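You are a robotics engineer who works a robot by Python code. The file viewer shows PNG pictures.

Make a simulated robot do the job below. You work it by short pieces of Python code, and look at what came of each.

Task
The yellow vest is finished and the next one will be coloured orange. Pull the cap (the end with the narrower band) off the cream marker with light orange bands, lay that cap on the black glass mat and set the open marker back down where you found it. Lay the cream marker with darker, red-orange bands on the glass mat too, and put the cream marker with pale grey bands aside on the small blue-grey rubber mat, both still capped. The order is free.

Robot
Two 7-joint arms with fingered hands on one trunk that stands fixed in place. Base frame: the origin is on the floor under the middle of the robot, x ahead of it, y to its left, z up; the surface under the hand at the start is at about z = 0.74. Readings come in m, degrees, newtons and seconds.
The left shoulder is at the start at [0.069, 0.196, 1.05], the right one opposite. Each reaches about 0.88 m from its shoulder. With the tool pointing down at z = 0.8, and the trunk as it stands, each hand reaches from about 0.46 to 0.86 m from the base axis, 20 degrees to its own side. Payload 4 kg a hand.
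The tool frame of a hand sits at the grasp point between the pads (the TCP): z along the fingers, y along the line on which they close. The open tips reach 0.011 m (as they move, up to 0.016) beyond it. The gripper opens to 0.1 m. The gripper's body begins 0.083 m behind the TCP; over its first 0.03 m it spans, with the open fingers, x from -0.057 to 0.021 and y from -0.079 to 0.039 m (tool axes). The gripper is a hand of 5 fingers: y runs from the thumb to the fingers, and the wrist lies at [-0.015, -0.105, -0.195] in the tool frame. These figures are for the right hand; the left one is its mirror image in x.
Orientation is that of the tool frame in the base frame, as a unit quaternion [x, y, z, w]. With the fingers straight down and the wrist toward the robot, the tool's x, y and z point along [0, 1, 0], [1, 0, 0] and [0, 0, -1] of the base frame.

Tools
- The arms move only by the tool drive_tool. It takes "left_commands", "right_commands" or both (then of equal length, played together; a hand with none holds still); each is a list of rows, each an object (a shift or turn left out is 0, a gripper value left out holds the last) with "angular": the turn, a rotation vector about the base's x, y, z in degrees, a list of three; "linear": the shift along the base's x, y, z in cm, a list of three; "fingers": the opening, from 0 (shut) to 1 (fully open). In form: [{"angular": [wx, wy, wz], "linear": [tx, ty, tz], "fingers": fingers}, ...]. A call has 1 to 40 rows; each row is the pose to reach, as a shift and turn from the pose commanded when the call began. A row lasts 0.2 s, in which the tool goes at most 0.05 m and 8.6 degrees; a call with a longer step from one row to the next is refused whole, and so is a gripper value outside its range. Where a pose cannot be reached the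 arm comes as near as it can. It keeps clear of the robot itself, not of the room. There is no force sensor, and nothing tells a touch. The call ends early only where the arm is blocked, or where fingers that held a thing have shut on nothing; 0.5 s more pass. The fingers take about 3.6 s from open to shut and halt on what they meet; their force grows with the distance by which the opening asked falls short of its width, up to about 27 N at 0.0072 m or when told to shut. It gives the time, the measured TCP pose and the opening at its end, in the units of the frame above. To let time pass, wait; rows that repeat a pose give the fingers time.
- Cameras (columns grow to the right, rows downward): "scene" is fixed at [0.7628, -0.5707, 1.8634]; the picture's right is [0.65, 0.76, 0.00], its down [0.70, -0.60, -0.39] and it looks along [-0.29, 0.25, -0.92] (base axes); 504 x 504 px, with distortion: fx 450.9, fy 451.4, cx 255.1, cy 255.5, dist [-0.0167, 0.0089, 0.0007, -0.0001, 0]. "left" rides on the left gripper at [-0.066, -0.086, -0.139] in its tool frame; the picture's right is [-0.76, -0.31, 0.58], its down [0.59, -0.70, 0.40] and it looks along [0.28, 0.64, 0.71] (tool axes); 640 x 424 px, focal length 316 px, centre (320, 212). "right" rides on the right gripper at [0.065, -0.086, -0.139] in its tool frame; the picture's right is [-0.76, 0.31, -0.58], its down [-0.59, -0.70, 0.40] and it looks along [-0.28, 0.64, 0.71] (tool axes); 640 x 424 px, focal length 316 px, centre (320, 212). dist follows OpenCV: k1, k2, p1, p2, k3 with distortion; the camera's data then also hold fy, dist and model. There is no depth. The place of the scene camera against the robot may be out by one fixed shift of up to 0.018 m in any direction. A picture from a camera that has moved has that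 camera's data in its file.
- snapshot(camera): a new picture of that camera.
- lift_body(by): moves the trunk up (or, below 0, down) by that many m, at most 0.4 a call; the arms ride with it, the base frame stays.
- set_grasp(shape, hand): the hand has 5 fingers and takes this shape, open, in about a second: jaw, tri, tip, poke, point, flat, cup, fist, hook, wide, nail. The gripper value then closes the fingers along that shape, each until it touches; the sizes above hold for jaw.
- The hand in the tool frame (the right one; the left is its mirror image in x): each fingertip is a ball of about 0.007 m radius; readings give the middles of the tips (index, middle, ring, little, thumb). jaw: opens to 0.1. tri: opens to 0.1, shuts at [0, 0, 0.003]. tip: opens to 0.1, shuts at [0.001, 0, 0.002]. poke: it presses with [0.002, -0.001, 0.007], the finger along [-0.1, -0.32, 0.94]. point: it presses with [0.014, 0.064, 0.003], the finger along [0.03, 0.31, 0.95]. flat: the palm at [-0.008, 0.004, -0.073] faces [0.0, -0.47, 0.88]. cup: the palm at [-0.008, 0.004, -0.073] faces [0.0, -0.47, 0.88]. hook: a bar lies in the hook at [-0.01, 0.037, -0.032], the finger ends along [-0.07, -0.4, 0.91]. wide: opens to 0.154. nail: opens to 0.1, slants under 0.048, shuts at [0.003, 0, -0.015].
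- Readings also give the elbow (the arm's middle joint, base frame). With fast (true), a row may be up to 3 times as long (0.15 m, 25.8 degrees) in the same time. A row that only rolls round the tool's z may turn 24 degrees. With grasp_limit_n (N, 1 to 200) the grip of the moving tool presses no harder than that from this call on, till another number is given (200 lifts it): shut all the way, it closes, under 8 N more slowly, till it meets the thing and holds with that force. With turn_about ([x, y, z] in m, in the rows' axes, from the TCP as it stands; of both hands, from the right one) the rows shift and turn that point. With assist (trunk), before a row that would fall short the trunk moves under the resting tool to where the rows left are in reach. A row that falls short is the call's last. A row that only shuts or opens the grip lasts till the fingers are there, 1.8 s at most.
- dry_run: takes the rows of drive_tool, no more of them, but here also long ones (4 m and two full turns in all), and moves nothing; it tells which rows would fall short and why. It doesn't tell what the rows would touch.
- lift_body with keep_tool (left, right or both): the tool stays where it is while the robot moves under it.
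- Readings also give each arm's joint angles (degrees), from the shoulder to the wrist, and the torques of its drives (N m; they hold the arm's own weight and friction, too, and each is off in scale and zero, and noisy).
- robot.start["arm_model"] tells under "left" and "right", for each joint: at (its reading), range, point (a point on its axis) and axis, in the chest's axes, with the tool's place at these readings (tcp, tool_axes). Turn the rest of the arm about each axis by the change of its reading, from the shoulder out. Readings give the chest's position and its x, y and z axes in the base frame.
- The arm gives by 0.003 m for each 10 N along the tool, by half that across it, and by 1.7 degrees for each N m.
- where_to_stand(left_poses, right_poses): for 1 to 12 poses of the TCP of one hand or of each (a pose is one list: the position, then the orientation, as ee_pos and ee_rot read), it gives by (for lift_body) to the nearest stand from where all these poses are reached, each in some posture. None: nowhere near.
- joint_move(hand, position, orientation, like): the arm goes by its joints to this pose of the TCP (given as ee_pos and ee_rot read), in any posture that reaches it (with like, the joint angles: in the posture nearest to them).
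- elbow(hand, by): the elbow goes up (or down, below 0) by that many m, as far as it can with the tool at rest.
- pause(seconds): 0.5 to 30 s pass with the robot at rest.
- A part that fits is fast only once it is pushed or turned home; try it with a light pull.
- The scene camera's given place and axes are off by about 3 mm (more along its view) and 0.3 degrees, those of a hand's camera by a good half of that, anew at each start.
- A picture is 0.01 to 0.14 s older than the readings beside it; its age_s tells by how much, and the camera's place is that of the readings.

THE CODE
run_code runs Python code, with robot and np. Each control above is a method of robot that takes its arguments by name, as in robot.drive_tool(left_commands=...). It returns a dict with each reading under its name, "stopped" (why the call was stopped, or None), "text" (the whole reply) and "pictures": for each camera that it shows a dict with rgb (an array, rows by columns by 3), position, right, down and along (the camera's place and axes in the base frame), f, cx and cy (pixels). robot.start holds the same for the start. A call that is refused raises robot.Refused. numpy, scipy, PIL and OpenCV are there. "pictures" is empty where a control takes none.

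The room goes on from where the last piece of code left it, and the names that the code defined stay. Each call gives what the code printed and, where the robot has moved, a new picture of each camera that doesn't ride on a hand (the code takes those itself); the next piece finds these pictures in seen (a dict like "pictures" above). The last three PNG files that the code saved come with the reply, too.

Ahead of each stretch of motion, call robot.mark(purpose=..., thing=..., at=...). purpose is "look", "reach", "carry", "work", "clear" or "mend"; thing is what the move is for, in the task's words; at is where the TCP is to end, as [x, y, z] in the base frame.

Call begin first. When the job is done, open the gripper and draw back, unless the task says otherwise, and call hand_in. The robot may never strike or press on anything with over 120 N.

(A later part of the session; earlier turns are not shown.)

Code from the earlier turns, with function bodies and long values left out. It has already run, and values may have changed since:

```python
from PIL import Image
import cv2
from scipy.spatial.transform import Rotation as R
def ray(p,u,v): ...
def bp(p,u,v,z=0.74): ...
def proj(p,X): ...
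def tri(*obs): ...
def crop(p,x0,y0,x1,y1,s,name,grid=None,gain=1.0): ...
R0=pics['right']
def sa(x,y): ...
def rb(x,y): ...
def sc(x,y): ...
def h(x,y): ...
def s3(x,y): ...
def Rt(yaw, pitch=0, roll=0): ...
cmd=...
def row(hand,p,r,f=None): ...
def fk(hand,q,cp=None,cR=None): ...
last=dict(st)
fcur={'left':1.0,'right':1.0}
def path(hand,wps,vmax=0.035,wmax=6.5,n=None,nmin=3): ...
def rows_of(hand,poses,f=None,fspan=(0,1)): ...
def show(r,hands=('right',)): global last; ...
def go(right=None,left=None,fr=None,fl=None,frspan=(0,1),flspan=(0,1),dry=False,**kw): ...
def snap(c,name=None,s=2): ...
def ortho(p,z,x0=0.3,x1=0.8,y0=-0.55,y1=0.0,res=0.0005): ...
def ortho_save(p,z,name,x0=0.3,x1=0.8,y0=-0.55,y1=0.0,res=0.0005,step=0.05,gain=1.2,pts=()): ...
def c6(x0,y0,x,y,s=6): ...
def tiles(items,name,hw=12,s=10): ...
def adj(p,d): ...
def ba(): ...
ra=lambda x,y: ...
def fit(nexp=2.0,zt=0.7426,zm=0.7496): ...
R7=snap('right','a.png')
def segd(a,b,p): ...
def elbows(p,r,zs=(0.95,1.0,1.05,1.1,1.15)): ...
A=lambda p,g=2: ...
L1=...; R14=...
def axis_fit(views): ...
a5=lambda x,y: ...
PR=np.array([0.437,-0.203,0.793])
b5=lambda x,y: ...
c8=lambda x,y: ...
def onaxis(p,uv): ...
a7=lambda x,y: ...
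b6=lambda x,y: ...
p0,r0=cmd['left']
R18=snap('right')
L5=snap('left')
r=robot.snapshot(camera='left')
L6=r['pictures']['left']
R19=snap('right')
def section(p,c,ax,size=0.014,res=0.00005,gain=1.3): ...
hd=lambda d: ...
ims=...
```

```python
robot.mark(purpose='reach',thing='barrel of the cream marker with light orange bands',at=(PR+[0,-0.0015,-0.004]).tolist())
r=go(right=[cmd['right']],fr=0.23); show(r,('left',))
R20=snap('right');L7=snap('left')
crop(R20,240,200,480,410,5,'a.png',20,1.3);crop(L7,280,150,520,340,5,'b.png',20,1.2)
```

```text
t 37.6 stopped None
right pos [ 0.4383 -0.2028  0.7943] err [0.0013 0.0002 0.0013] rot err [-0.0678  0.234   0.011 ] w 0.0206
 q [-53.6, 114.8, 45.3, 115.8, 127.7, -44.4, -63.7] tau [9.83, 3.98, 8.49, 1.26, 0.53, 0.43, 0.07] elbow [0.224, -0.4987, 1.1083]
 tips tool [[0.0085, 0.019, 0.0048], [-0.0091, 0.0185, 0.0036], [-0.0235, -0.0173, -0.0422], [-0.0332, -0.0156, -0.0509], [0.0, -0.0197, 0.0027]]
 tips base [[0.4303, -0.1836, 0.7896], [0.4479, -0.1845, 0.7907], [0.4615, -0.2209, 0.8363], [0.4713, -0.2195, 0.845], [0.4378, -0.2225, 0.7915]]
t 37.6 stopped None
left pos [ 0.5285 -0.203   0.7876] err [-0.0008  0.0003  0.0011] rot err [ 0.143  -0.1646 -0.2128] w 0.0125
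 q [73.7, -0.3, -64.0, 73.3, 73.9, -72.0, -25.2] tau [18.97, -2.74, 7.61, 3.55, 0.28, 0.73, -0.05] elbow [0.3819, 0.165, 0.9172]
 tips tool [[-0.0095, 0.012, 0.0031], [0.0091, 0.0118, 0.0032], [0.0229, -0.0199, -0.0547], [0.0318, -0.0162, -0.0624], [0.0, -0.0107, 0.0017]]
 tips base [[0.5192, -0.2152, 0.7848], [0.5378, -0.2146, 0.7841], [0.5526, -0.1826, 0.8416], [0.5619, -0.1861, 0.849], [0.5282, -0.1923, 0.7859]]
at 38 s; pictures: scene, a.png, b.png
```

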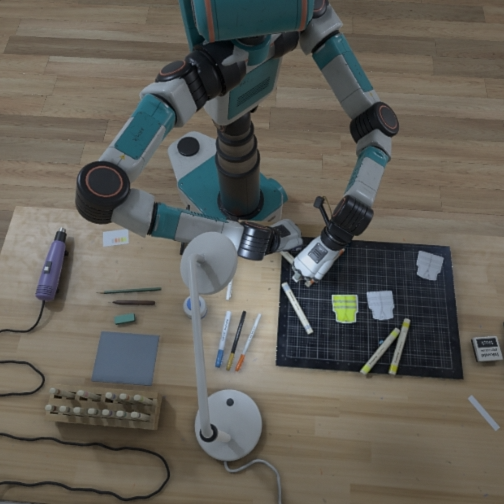

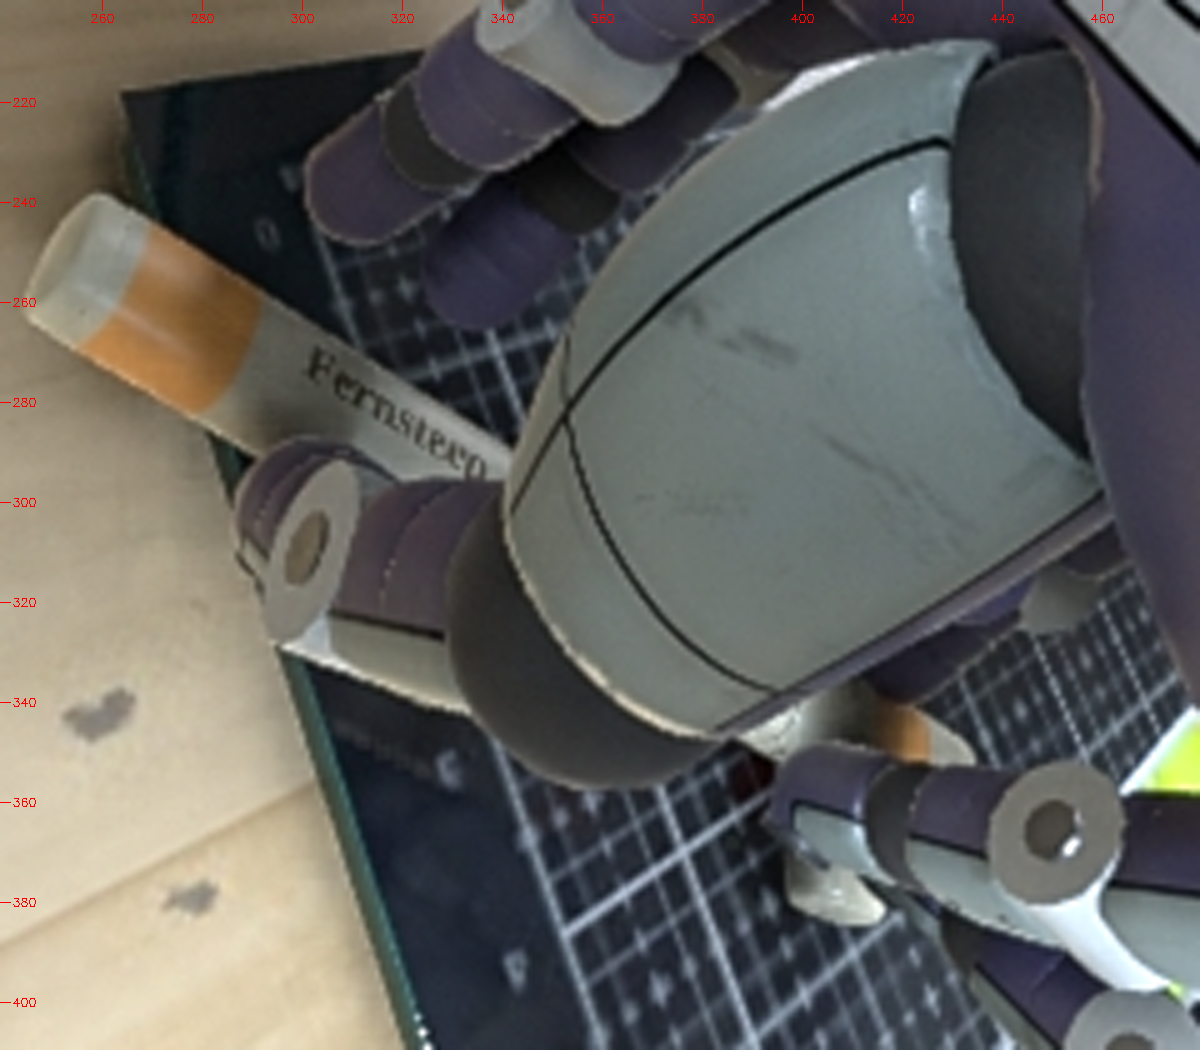

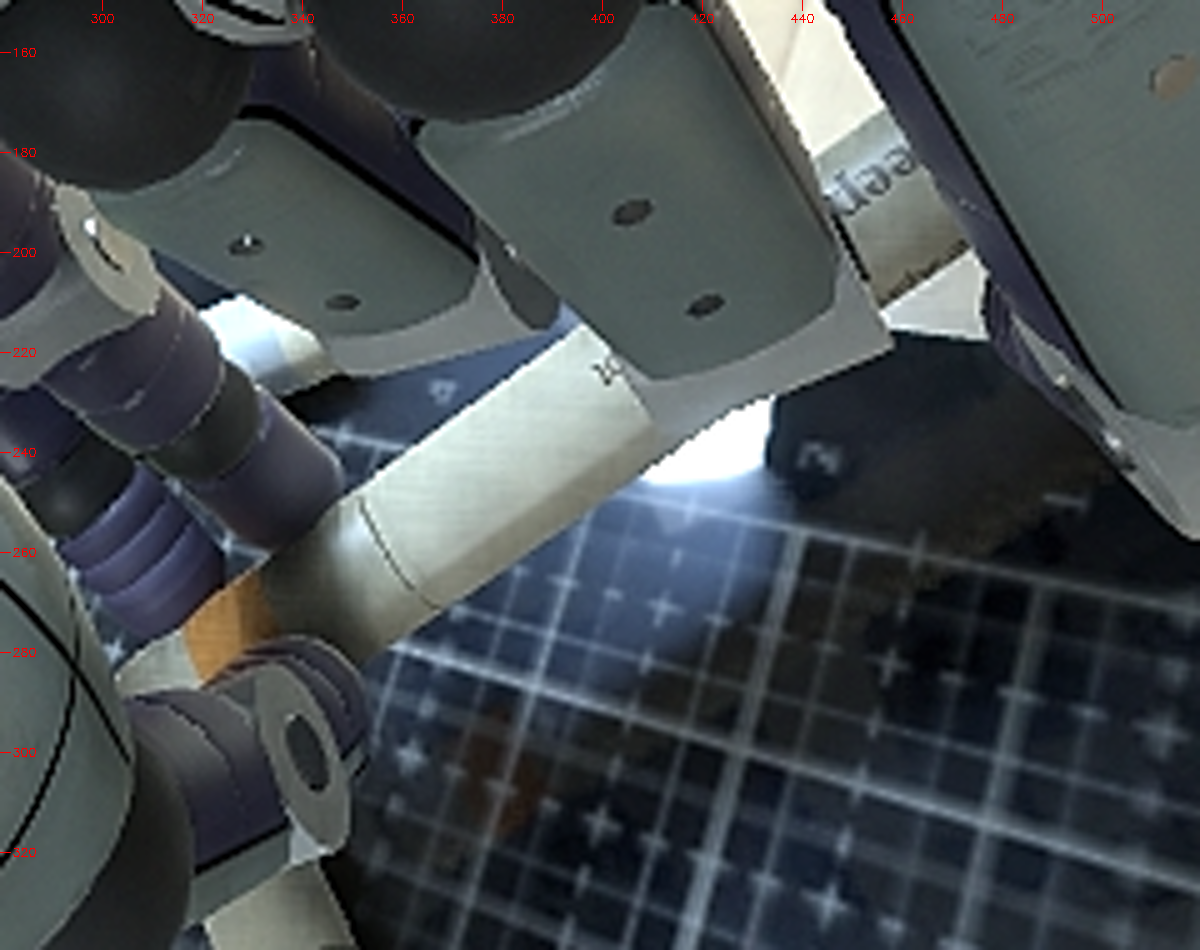

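```python
cr,cl=A(R20),A(L7,1)
b5=lambda x,y:c6(280,150,x,y,5)
c,ax,info=axis_fit([(cr,[a5(148,224),a5(510,447)],[a5(80,348),a5(205,415)]),(cl,[b5(362,490),b5(878,110)],[b5(440,608),b5(968,251)])])
c2,ax2,_=axis_fit([(cr,[a5(148,224),a5(925,712)],[a5(80,348),a5(775,757)]),(cl,[b5(362,490),b5(878,110)],[b5(440,608),b5(968,251)])])
pR=np.array(last['right_ee_pos']);qR=R.from_quat(last['right_ee_rot']);pL=np.array(last['left_ee_pos']);qL=R.from_quat(last['left_ee_rot'])
for c,ax in ((c,ax),(c2,ax2)):
    if ax[0]<0: ax=-ax
    cR=c+ax*((pR-c)@ax);cL=c+ax*((pL-c)@ax)
    print('at right',cR,qR.inv().apply(cR-pR),'at left',cL,qL.inv().apply(cL-pL),np.degrees(np.arctan2(ax[1],ax[0])),np.degrees(np.arcsin(ax[2])))
print('letter p',tri((cr,*a5(476,468)),(cl,*b5(850,198))))
```

```text
at right [ 0.4386 -0.2076  0.7854] [-0.0004 -0.0049  0.0088] at left [ 0.5285 -0.2027  0.7854] [ 0.0001 -0.0002  0.0022] 3.1069677856340348 -0.04218279149990729
at right [ 0.4383 -0.208   0.7848] [-0.0002 -0.0053  0.0095] at left [ 0.5284 -0.2044  0.7827] [0.0001 0.0014 0.0049] 2.331219177094188 -1.3595519031325194
letter p (array([ 0.4544, -0.2068,  0.7914]), [np.float64(0.0009941006790405832), np.float64(0.0009941006790406054)])
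at 38 s; pictures: none, as the robot has not moved
```

```python
p0,r0=cmd['right'];p1=p0+[-0.0005,-0.0035,-0.0085];r1=Rt(91.5,-0.3)
rr=[row('right',p0+(p1-p0)*0.7,Rt(90.5,-0.3),0.23),row('right',p1,r1,0.23),row('right',p1,r1,0.0)]
r=robot.drive_tool(right_commands=rr,grasp_limit_n=14);cmd['right']=(p1,r1);fcur['right']=0.0
show(r,('right','left'))
R21=snap('right');L8=snap('left')
crop(R21,240,200,480,410,5,'a.png',20,1.3);crop(L8,280,150,520,340,5,'b.png',20,1.2)
```

```text
t 39.9 stopped None
right pos [ 0.4375 -0.2073  0.7834] err [ 0.001  -0.0008 -0.0011] rot err [0.1569 0.1124 0.1045] w 0.0101
 q [-55.8, 115.1, 46.1, 114.2, 129.3, -45.7, -68.5] tau [9.29, 4.05, 8.74, 1.44, 0.57, 0.52, 0.1] elbow [0.2255, -0.4978, 1.1043]
 tips tool [[0.0083, 0.0094, 0.0028], [-0.0087, 0.0109, 0.0027], [-0.0227, -0.0179, -0.0469], [-0.0311, -0.0185, -0.057], [0.0003, -0.0149, 0.0025]]
 tips base [[0.4289, -0.1981, 0.7807], [0.4459, -0.1961, 0.7808], [0.4608, -0.2249, 0.8301], [0.4692, -0.2254, 0.8402], [0.4376, -0.2222, 0.7808]]
left pos [ 0.5285 -0.2031  0.7877] err [-0.0008  0.0002  0.0012] rot err [ 0.143  -0.1646 -0.2128] w 0.0124
 q [73.7, -0.3, -64.0, 73.3, 73.9, -72.0, -25.2] tau [19.5, -3.73, 6.63, 3.78, 0.2, 0.79, 0.04] elbow [0.3819, 0.165, 0.9172]
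 tips tool [[-0.0095, 0.012, 0.0031], [0.0091, 0.0118, 0.0032], [0.0236, -0.019, -0.0538], [0.0318, -0.0162, -0.0624], [0.0, -0.0107, 0.0017]]
 tips base [[0.5192, -0.2153, 0.7849], [0.5378, -0.2147, 0.7842], [0.5533, -0.1836, 0.8408], [0.5619, -0.1862, 0.8491], [0.5282, -0.1924, 0.786]]
at 40 s; pictures: scene, a.png, b.png
```

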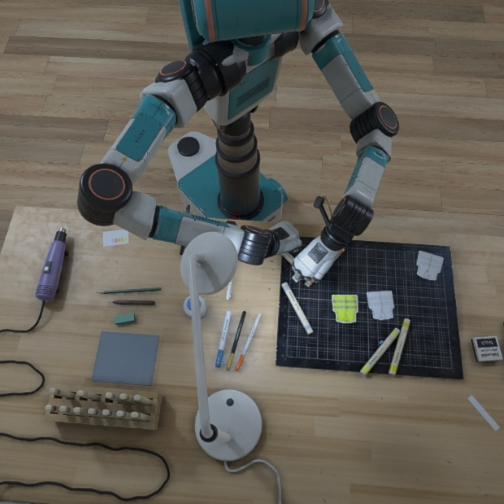

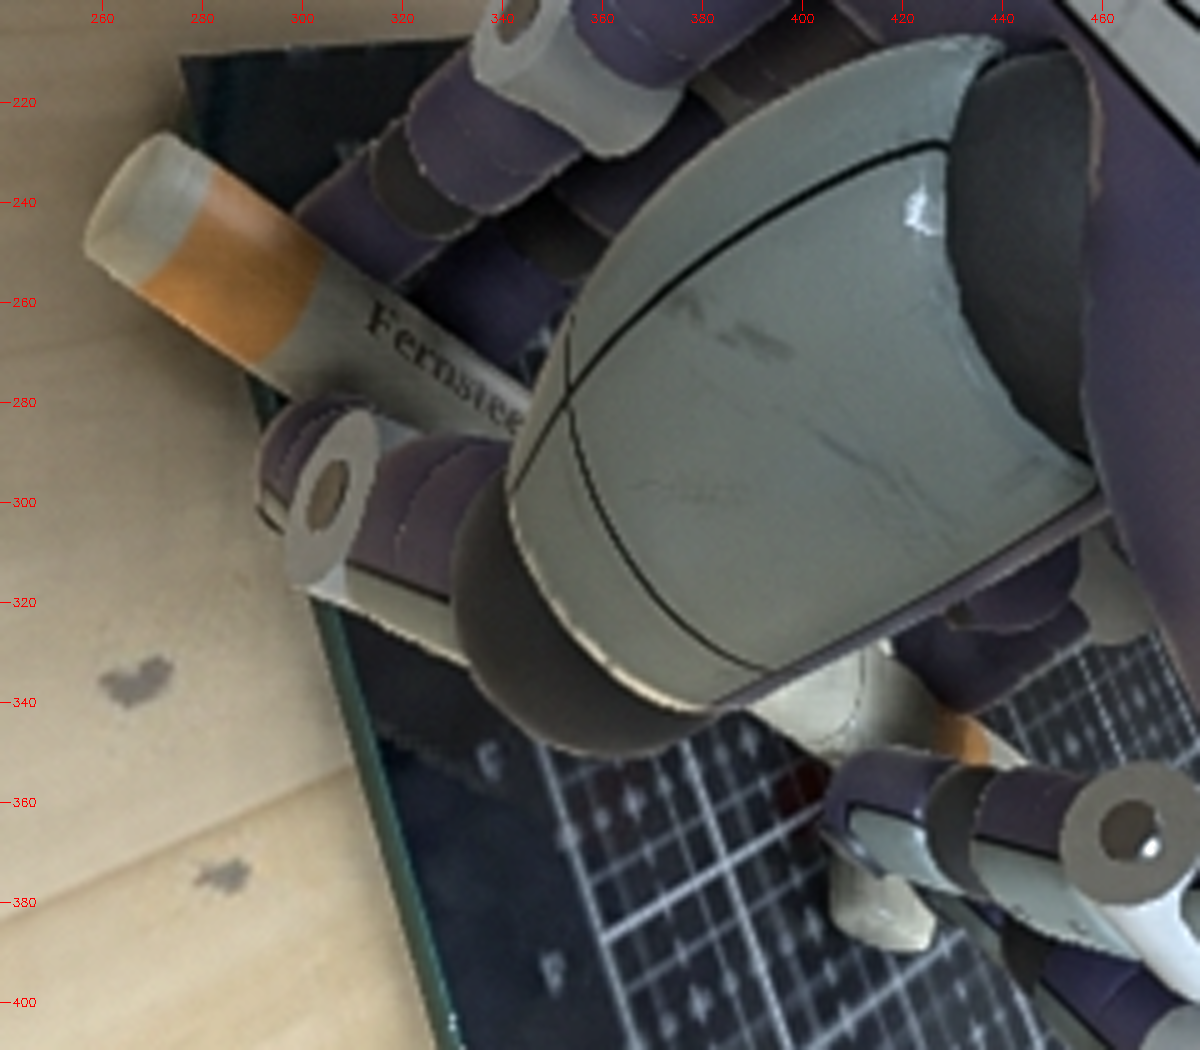

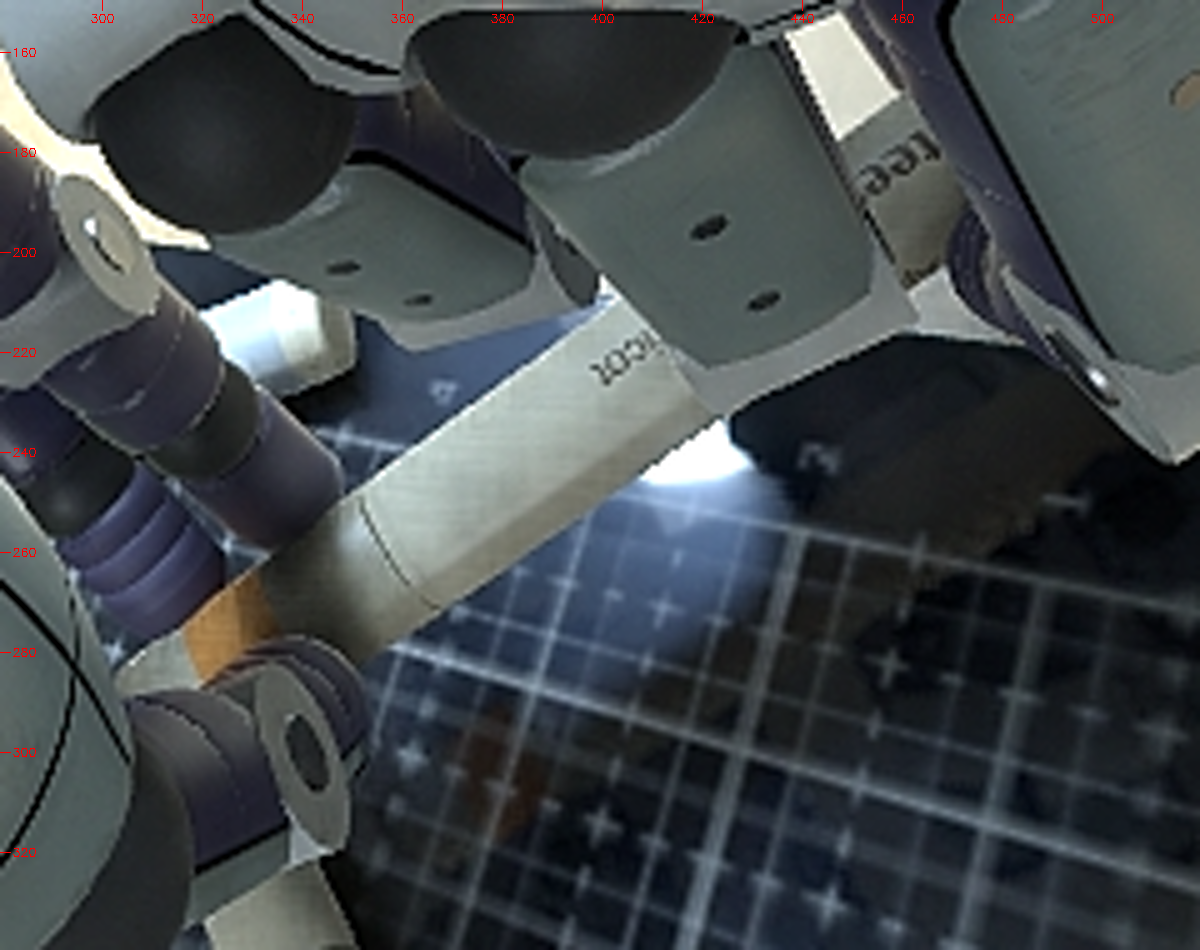

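```python
pax=np.array([np.cos(np.radians(2.6)),np.sin(np.radians(2.6)),-0.01])
pL0,rL0=cmd['left']
robot.mark(purpose='work',thing='cap of the cream marker with light orange bands',at=(pL0+0.05*pax).tolist())
r=go(left=[(pL0+a*pax,rL0) for a in (0.0005,0.002,0.0045,0.008)],grasp_limit_n=15); show(r)
R22=snap('right');L9=snap('left')
crop(R22,240,200,480,410,5,'a.png',20,1.3);crop(L9,280,150,520,340,5,'b.png',20,1.2)
```

```text
t 41.2 stopped None
left pos [ 0.5364 -0.2026  0.7874] err [-0.0009  0.0003  0.001 ] rot err [ 0.143  -0.1646 -0.2128] w 0.0078
 q [74.3, -0.9, -63.5, 71.0, 74.5, -72.1, -26.9] tau [19.54, -2.81, 6.54, 3.31, 0.17, 0.82, -0.03] elbow [0.3847, 0.1623, 0.9211]
 tips tool [[-0.0077, 0.0099, 0.003], [0.0092, 0.0072, 0.0024], [0.0236, -0.0172, -0.046], [0.0334, -0.0173, -0.0542], [-0.0006, -0.0043, 0.0011]]
 tips base [[0.5289, -0.2127, 0.7846], [0.5457, -0.2096, 0.7847], [0.561, -0.1849, 0.8327], [0.5711, -0.1845, 0.8405], [0.5357, -0.1983, 0.7863]]
t 41.2 stopped None
right pos [ 0.4374 -0.2072  0.7833] err [ 0.0009 -0.0007 -0.0012] rot err [0.1569 0.1124 0.1045] w 0.0094
 q [-55.8, 115.2, 46.1, 114.2, 129.3, -45.7, -68.5] tau [10.36, 3.63, 8.82, 1.43, 0.56, 0.41, 0.07] elbow [0.2259, -0.4993, 1.1065]
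 tips tool [[0.0083, 0.0094, 0.0028], [-0.0087, 0.0109, 0.0027], [-0.0228, -0.0199, -0.0544], [-0.0324, -0.0173, -0.0628], [0.0004, -0.0147, 0.0032]]
 tips base [[0.4288, -0.198, 0.7806], [0.4458, -0.196, 0.7807], [0.4609, -0.2269, 0.8375], [0.4704, -0.2241, 0.8459], [0.4374, -0.2219, 0.78]]
at 41 s; pictures: scene, a.png, b.png
```

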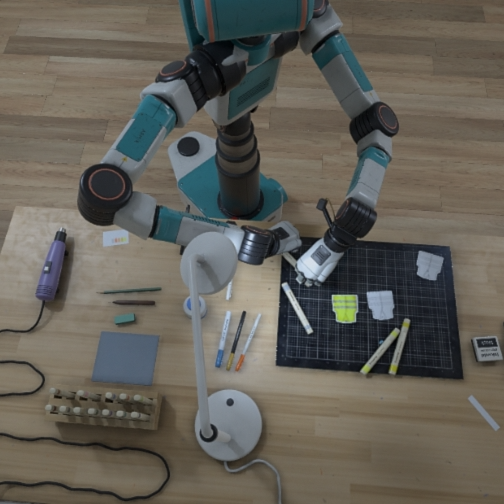

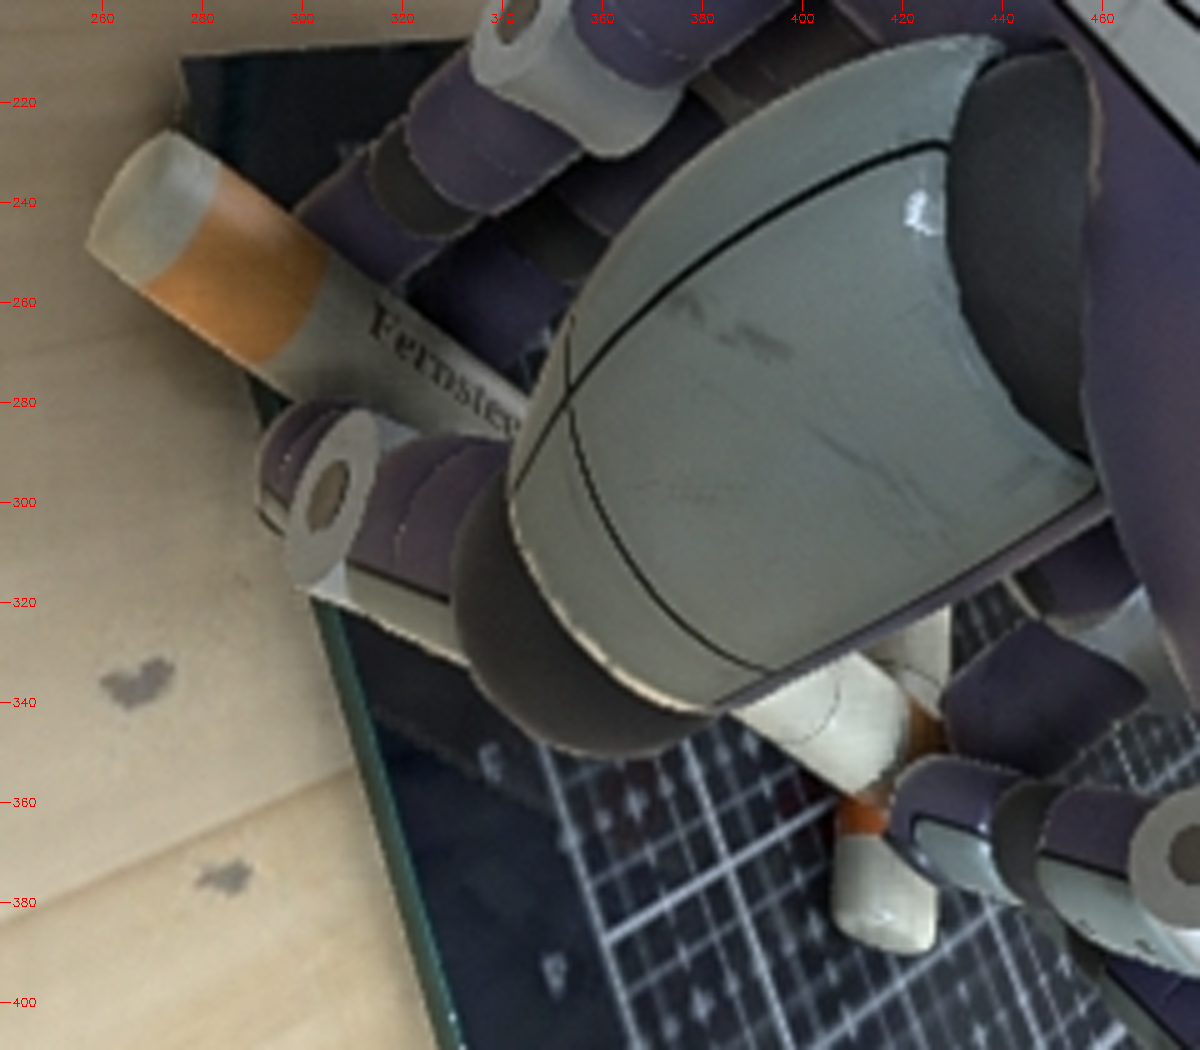

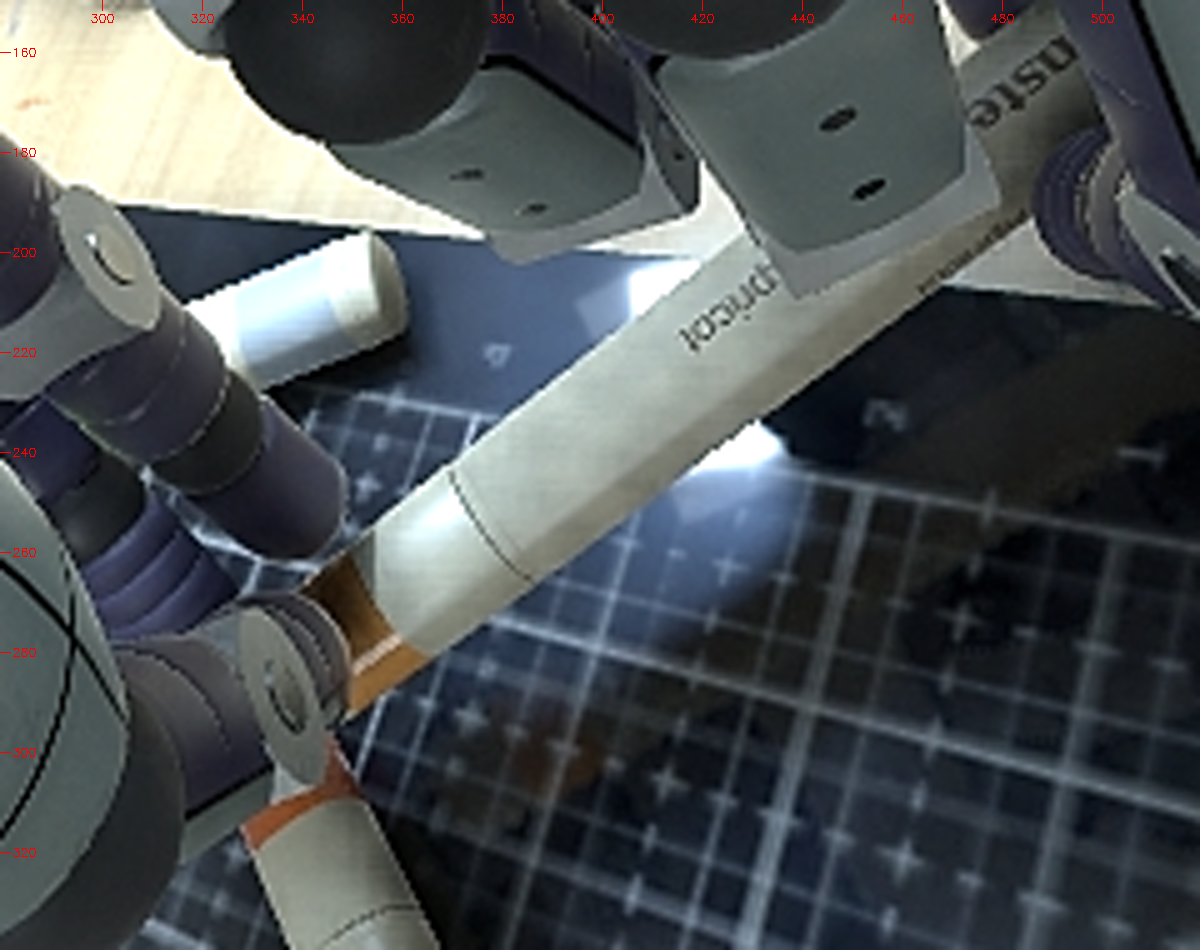

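```python
def report(cr,cl,vr,vl):
    c,ax,_=axis_fit([(cr,)+vr,(cl,)+vl])
    pR=np.array(last['right_ee_pos']);qR=R.from_quat(last['right_ee_rot']);pL=np.array(last['left_ee_pos']);qL=R.from_quat(last['left_ee_rot'])
    if ax[0]<0: ax=-ax
    cR=c+ax*((pR-c)@ax);cL=c+ax*((pL-c)@ax)
    print('at right',cR,qR.inv().apply(cR-pR),'at left',cL,qL.inv().apply(cL-pL),'head',np.degrees(np.arctan2(ax[1],ax[0])),'pitch',np.degrees(np.arcsin(ax[2])))
    return cR,ax
cr,cl=A(R22),A(L9,1)
c,ax=report(cr,cl,([a5(220,163),a5(905,688)],[a5(140,290),a5(847,794)]),([b5(452,461),b5(745,238)],[b5(533,579),b5(925,297)]))
print('seam',onaxis(cl,b5(492,520)),onaxis(cr,a5(811,694)),tri((cr,*a5(811,694)),(cl,*b5(492,520))))
# where the ball centres project against what is seen
pR=np.array(last['right_ee_pos']);qR=R.from_quat(last['right_ee_rot']);pL=np.array(last['left_ee_pos']);qL=R.from_quat(last['left_ee_rot'])
def overlay(p,box,s,name,pts,gain=1.4):
    x0,y0,x1,y1=box
    a=cv2.resize(np.clip(p['rgb'][y0:y1,x0:x1]*gain,0,255).astype(np.uint8),None,fx=s,fy=s,interpolation=cv2.INTER_CUBIC)
    for X in pts:
        u,v=proj(p,X);d=(X-p['position'])@p['along']
        cv2.circle(a,(int((u-x0+.5)*s),int((v-y0+.5)*s)),int(0.007/d*p['f']*s),(0,255,0),1)
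    Image.fromarray(a).save(name)
def alltips():
    return np.vstack([(np.array(last[k+'_ee_pos'])+R.from_quat(last[k+'_ee_rot']).apply(last[k+'_fingertips']))[[0,1,4]] for k in ('left','right')])
overlay(cr,(240,200,480,410),5,'a.png',alltips());overlay(cl,(280,150,520,340),5,'b.png',alltips(),1.2)
```

```text
at right [ 0.4374 -0.2075  0.7825] [ 0.0001 -0.0003  0.0008] at left [ 0.5355 -0.2033  0.7752] [-0.0005  0.0007  0.0122] head 2.4632467232297626 pitch -4.257437065145446
seam (np.float64(0.07209434340080728), array([ 0.5092, -0.2044,  0.7771])) (np.float64(0.0762154490091336), array([ 0.5133, -0.2042,  0.7768])) (array([ 0.5103, -0.2049,  0.7781]), [np.float64(0.0014879601588683004), np.float64(0.0014879601588682753)])
at 41 s; pictures: a.png, b.png
```

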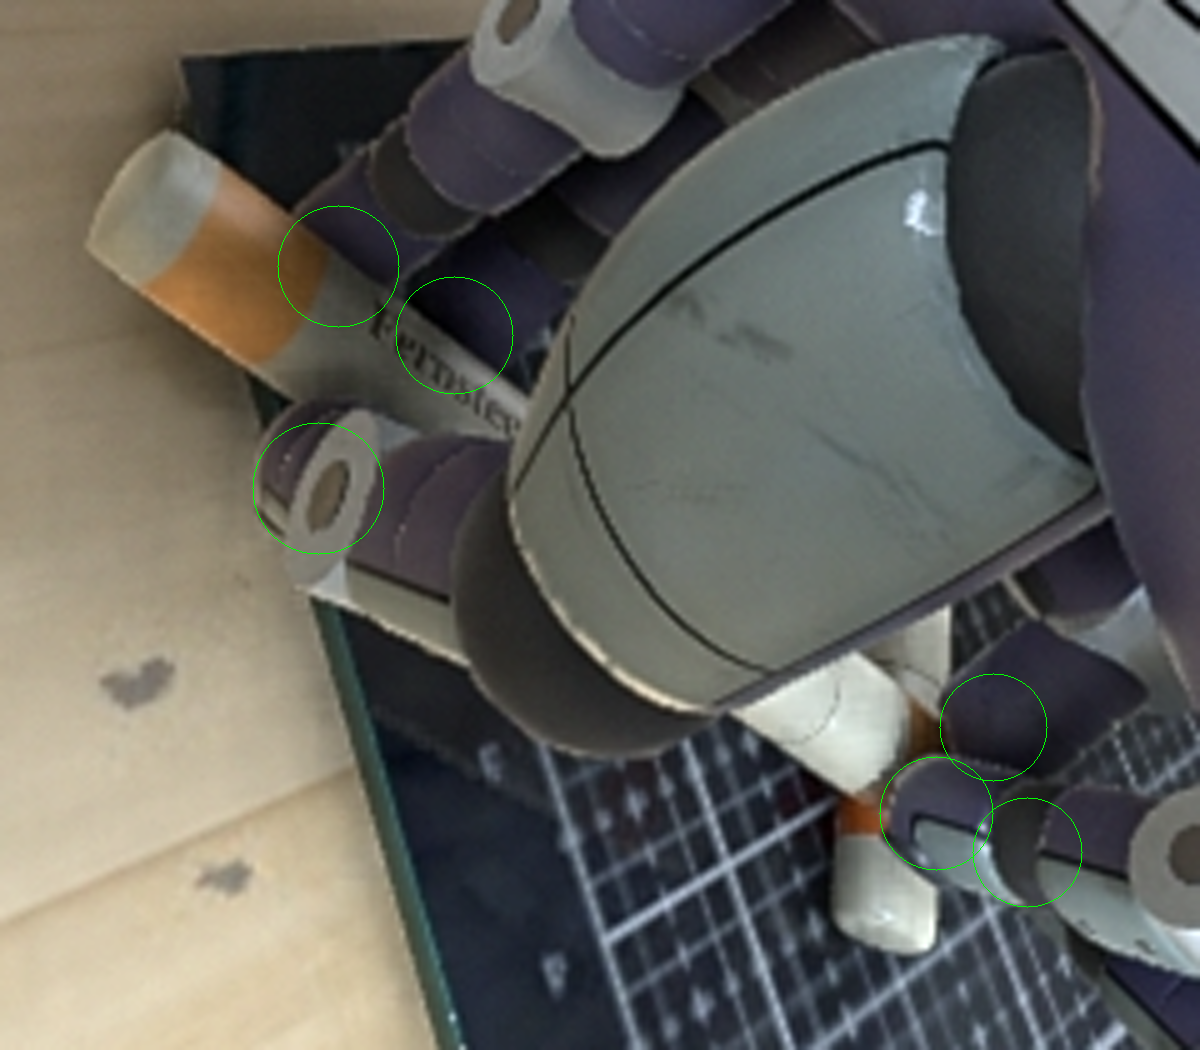

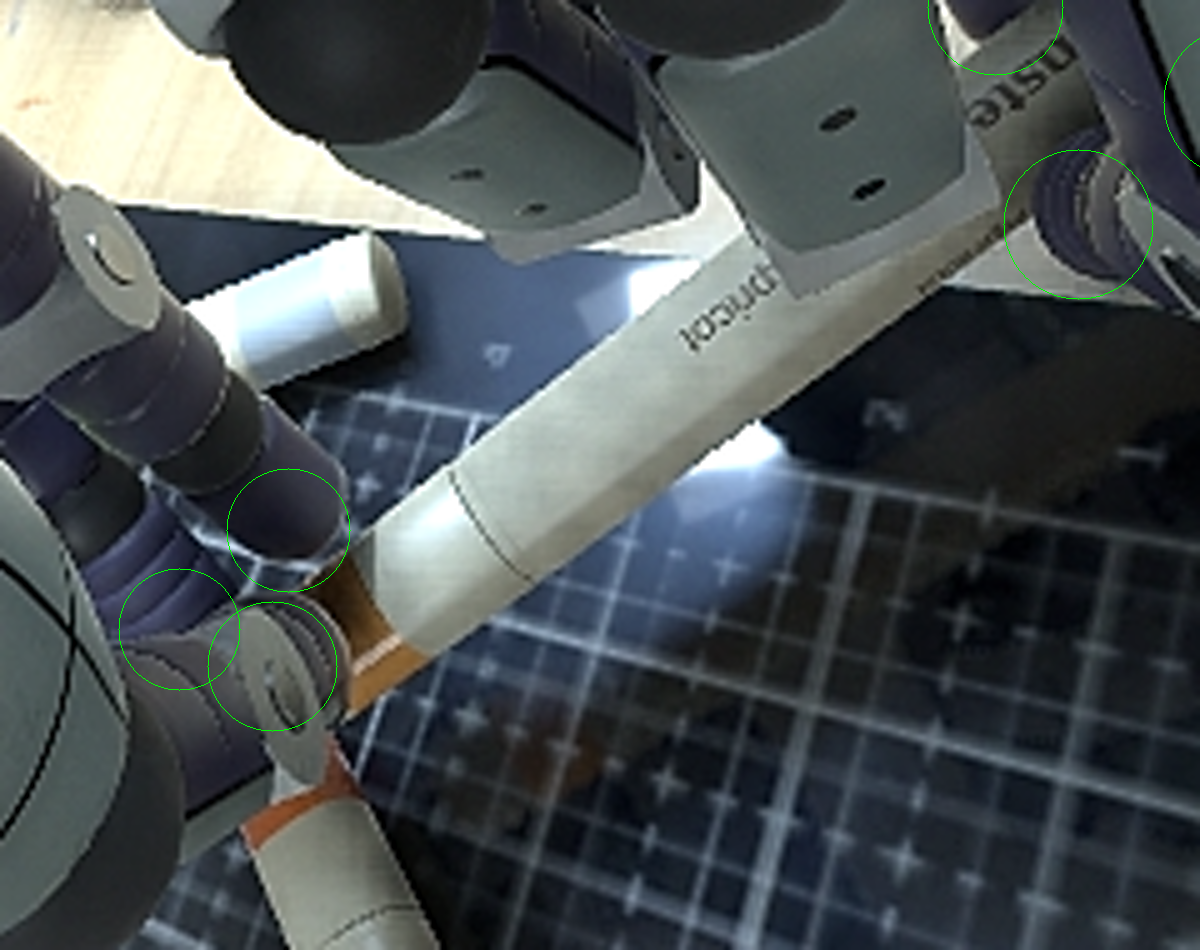

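```python
robot.mark(purpose='mend',thing='cap of the cream marker with light orange bands',at=[0.528,-0.204,0.787])
r=go(left=[cmd['left']],fl=0.23)
pr0,rr0=cmd['right'];pl0,rl0=cmd['left']
pr=path('right',[(pr0+[0,0,0.006],Rt(91.5,-0.3,-2.5))],n=4)
pl=path('left',[(np.array([0.528,-0.2045,0.7862]),Rt(-87.5,0,-2))],n=4)
r=go(right=pr,left=pl)
R23=snap('right');L10=snap('left');cr,cl=A(R23),A(L10,1)
overlay(cr,(240,200,480,410),5,'a.png',alltips());overlay(cl,(280,150,520,340),5,'b.png',alltips(),1.2)
```

```text
t 42.3 stopped None
left pos [ 0.5377 -0.2036  0.7871] err [ 0.0004 -0.0007  0.0007] rot err [ 0.143  -0.1646 -0.2128] w 0.0218
 q [74.3, -1.0, -63.5, 70.8, 74.5, -72.1, -27.0] tau [19.57, -2.87, 7.49, 3.76, 0.18, 0.75, -0.04] elbow [0.387, 0.1652, 0.919]
 tips tool [[-0.0094, 0.0186, 0.0038], [0.0087, 0.0196, 0.0037], [0.0243, -0.0164, -0.0398], [0.0326, -0.016, -0.0493], [-0.0004, -0.0195, 0.0026]]
 tips base [[0.5287, -0.2224, 0.7836], [0.5468, -0.223, 0.7831], [0.5628, -0.1866, 0.8261], [0.5714, -0.1868, 0.8354], [0.5367, -0.1841, 0.7846]]
t 43.6 stopped None
right pos [ 0.4349 -0.2062  0.7909] err [-0.0016  0.0003  0.0004] rot err [0.2345 0.4367 0.0026] w 0.0093
 q [-49.5, 115.3, 40.3, 116.5, 130.3, -42.8, -69.6] tau [9.6, 4.03, 8.78, 1.52, 0.55, 0.45, 0.07] elbow [0.2204, -0.4997, 1.1143]
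 tips tool [[0.0083, 0.0094, 0.0028], [-0.0087, 0.0109, 0.0027], [-0.0228, -0.0199, -0.0544], [-0.0324, -0.0173, -0.0628], [0.0004, -0.0147, 0.0032]]
 tips base [[0.4265, -0.197, 0.7879], [0.4434, -0.1951, 0.7886], [0.4562, -0.2261, 0.8459], [0.4655, -0.2233, 0.8547], [0.435, -0.2209, 0.7875]]
left pos [ 0.5267 -0.2035  0.7866] err [-0.0013  0.001   0.0004] rot err [ 0.1641 -0.1631  0.1324] w 0.0219
 q [73.8, -0.2, -64.0, 74.4, 73.0, -72.0, -23.2] tau [20.08, -2.92, 8.29, 3.51, 0.2, 0.65, -0.08] elbow [0.3836, 0.1686, 0.9146]
 tips tool [[-0.0094, 0.0186, 0.0038], [0.0086, 0.0198, 0.004], [0.0243, -0.0164, -0.0398], [0.0326, -0.016, -0.0493], [-0.0004, -0.0195, 0.0026]]
 tips base [[0.518, -0.2225, 0.7831], [0.5361, -0.2229, 0.7823], [0.5515, -0.186, 0.8256], [0.5601, -0.1861, 0.8349], [0.5253, -0.184, 0.7841]]
at 44 s; pictures: scene, a.png, b.png
```

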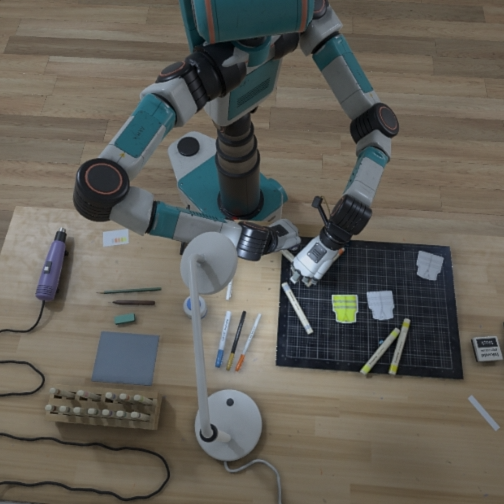

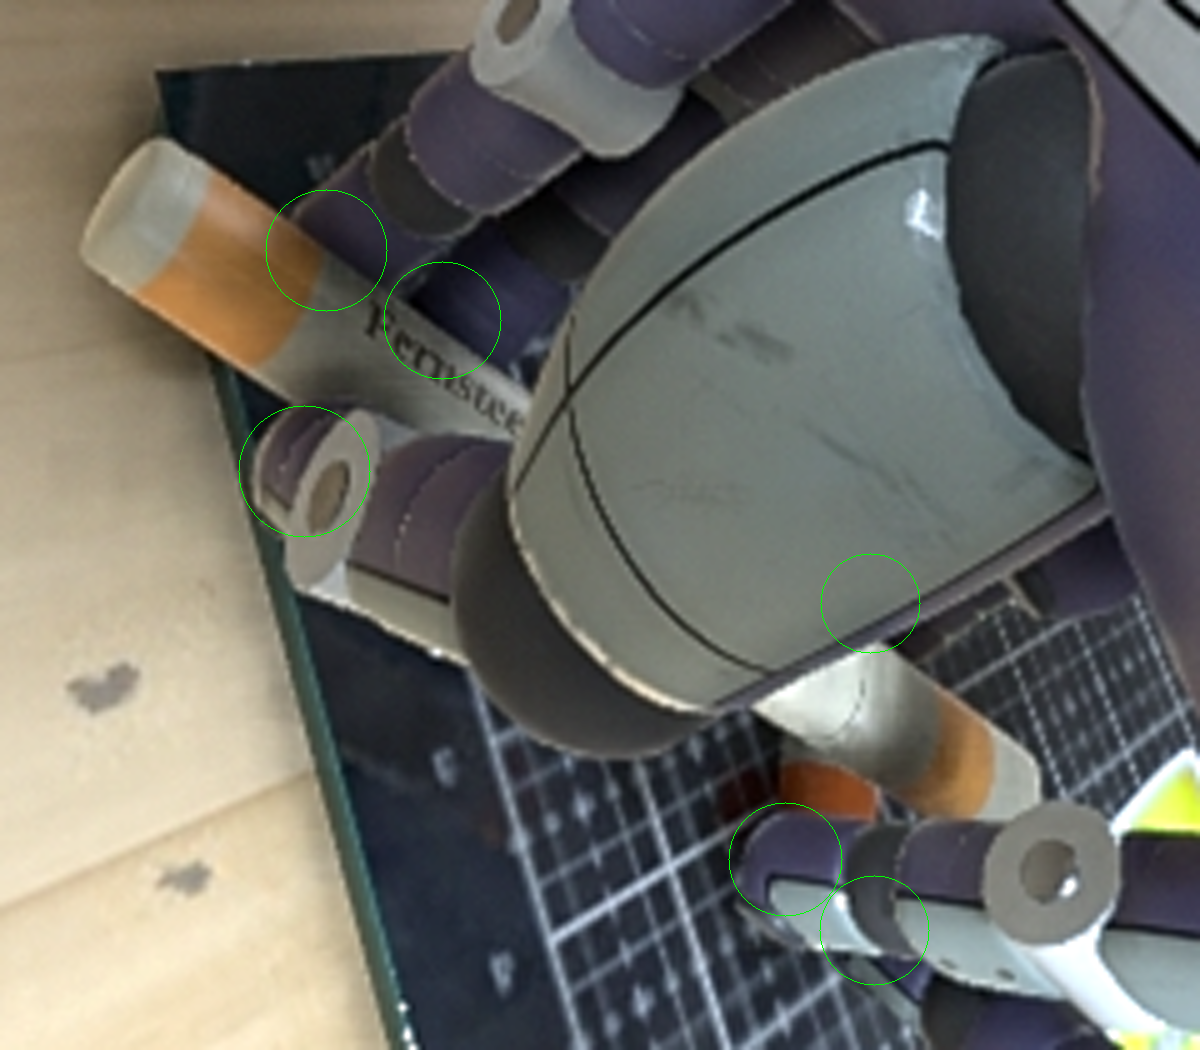

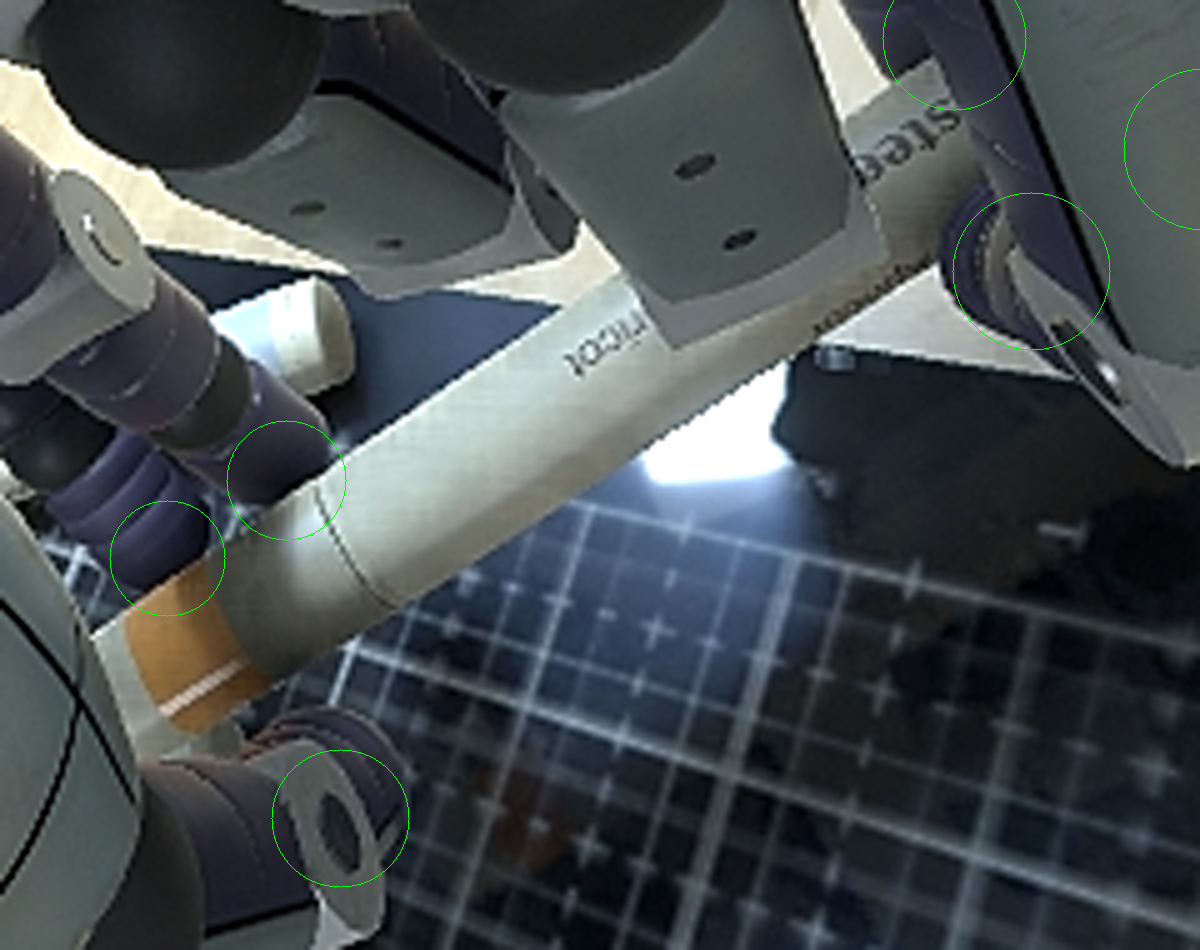

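```python
c,ax=report(cr,cl,([a5(212,170),a5(985,720)],[a5(137,297),a5(912,808)]),([b5(316,481),b5(930,58)],[b5(398,607),b5(938,266)]))
print('seam',tri((cr,*a5(831,693)),(cl,*b5(357,544))))
print('band',tri((cr,*a5(947,762)),(cl,*b5(190,657))))
print('index',tri((cr,*a5(797,863)),(cl,*b5(270,450))),alltips()[0])
crop(R23,360,290,520,424,7,'a.png',20,1.3);crop(L10,260,190,440,350,6,'b.png',20,1.2)
```

```text
at right [ 0.435  -0.2082  0.7915] [-0.0001 -0.002  -0.0006] at left [ 0.5266 -0.204   0.7933] [-0.0003  0.0005 -0.0067] head 2.6497533532930633 pitch 1.1043908302386616
seam (array([ 0.5104, -0.2055,  0.7924]), [np.float64(0.0006850084895072595), np.float64(0.0006850084895072068)])
band (array([ 0.5318, -0.2037,  0.7935]), [np.float64(0.00048692353301368023), np.float64(0.0004869235330135179)])
index (array([ 0.5165, -0.2241,  0.787 ]), [np.float64(0.000568976822182258), np.float64(0.0005689768221823184)]) [ 0.518  -0.2225  0.7831]
at 44 s; pictures: a.png, b.png
```

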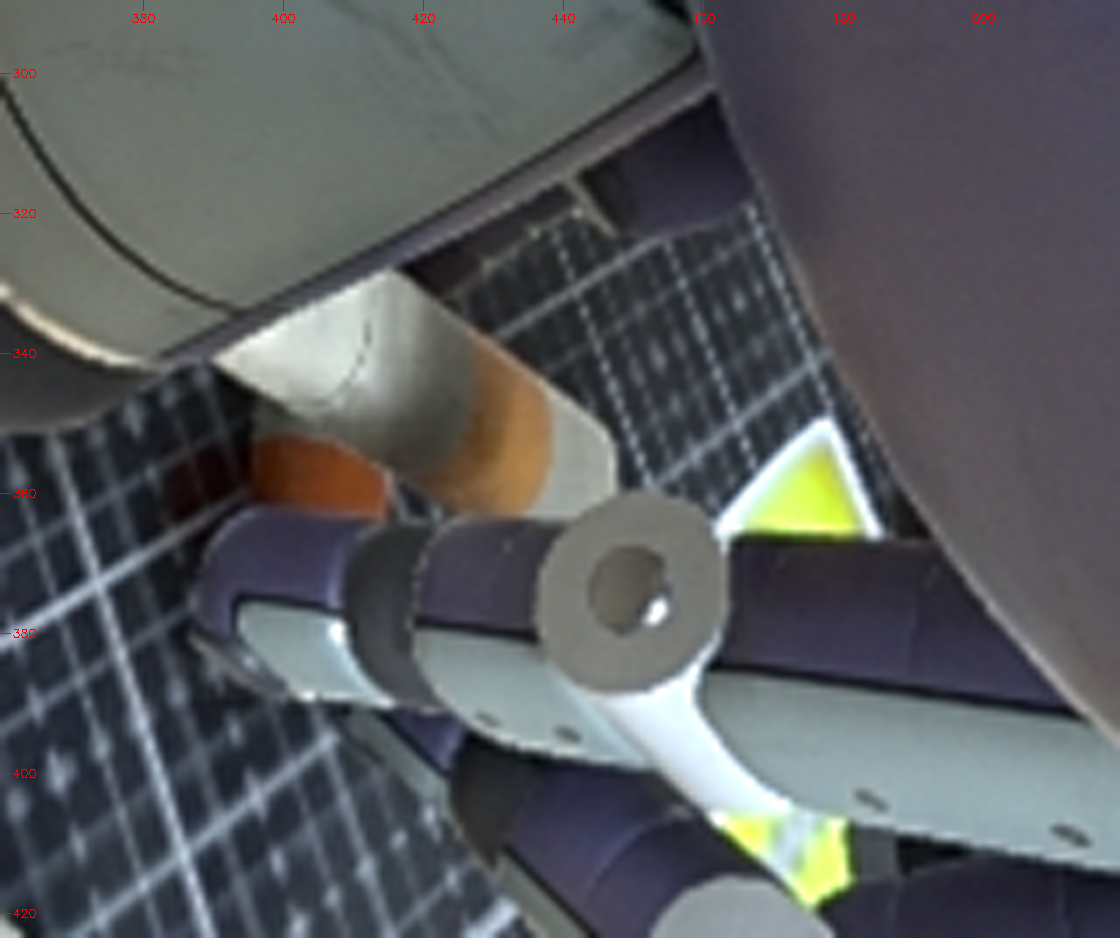

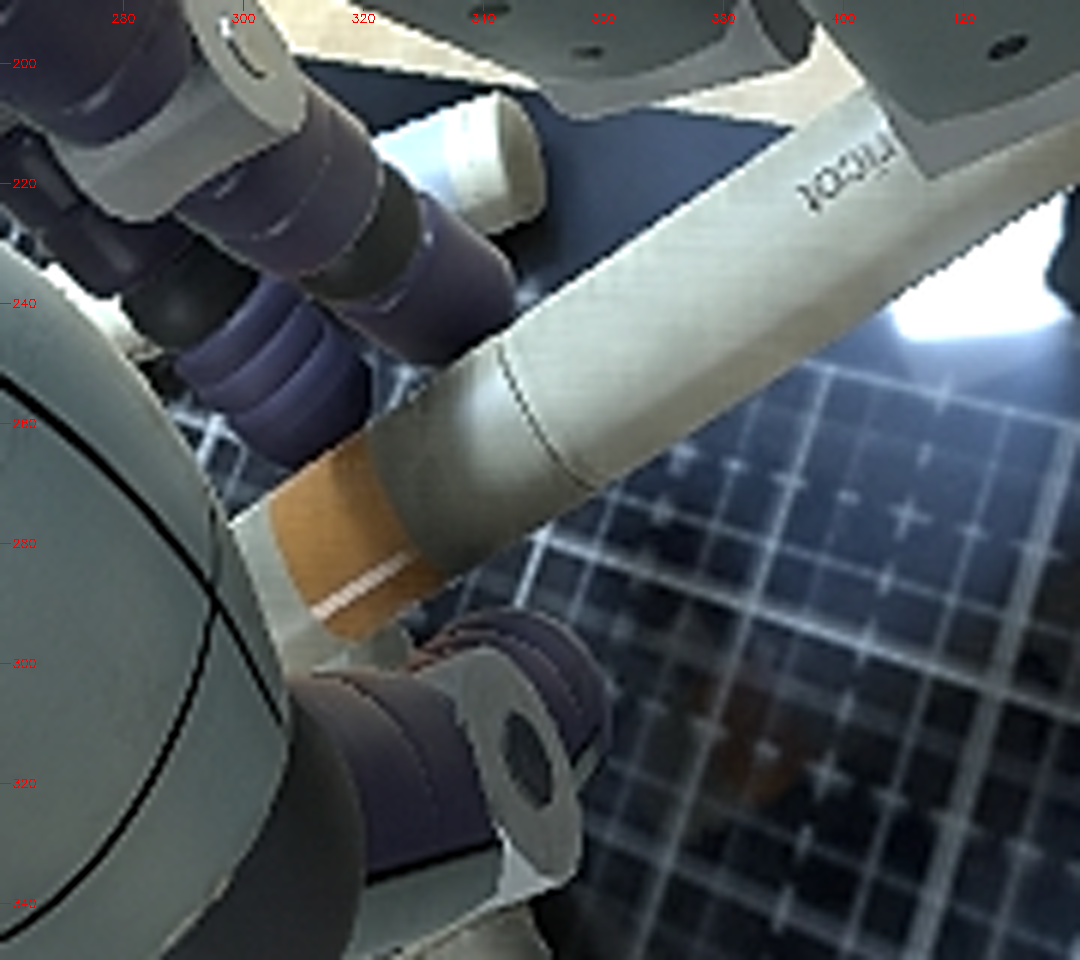

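```python
pl0,rl0=cmd['left']
r=go(left=path('left',[(pl0+[0.0012,0,0.0052],Rt(-87.5,0,0))],n=2)); show(r)
R24=snap('right');L11=snap('left');cr,cl=A(R24),A(L11,1)
crop(R24,360,290,520,424,7,'a.png',20,1.3);crop(L11,260,190,440,350,6,'b.png',20,1.2)
```

```text
t 44.5 stopped None
left pos [ 0.5282 -0.2052  0.7908] err [-0.001  -0.0007 -0.0006] rot err [-0.005   0.2291  0.1351] w 0.0219
 q [74.1, 0.2, -64.2, 75.6, 72.0, -71.7, -22.7] tau [20.24, -3.43, 7.56, 3.87, 0.22, 0.76, -0.01] elbow [0.3849, 0.1726, 0.9157]
 tips tool [[-0.0094, 0.0186, 0.0038], [0.0086, 0.0198, 0.004], [0.0243, -0.0164, -0.0398], [0.0326, -0.016, -0.0493], [-0.0004, -0.0195, 0.0026]]
 tips base [[0.5196, -0.2242, 0.787], [0.5377, -0.2246, 0.7868], [0.5519, -0.1877, 0.8305], [0.5602, -0.1877, 0.84], [0.5269, -0.1857, 0.7882]]
t 44.5 stopped None
right pos [ 0.4352 -0.2063  0.7907] err [-0.0013  0.0002  0.0002] rot err [0.2345 0.4367 0.0026] w 0.0094
 q [-49.5, 115.3, 40.3, 116.5, 130.3, -42.8, -69.6] tau [9.86, 4.24, 8.33, 1.4, 0.51, 0.38, 0.15] elbow [0.2204, -0.4997, 1.1143]
 tips tool [[0.0083, 0.0094, 0.0028], [-0.0087, 0.0109, 0.0027], [-0.0228, -0.0199, -0.0544], [-0.0324, -0.0173, -0.0628], [0.0004, -0.0147, 0.0032]]
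 tips base [[0.4268, -0.1971, 0.7877], [0.4437, -0.1952, 0.7884], [0.4565, -0.2262, 0.8457], [0.4658, -0.2234, 0.8545], [0.4353, -0.221, 0.7873]]
at 44 s; pictures: scene, a.png, b.png
```

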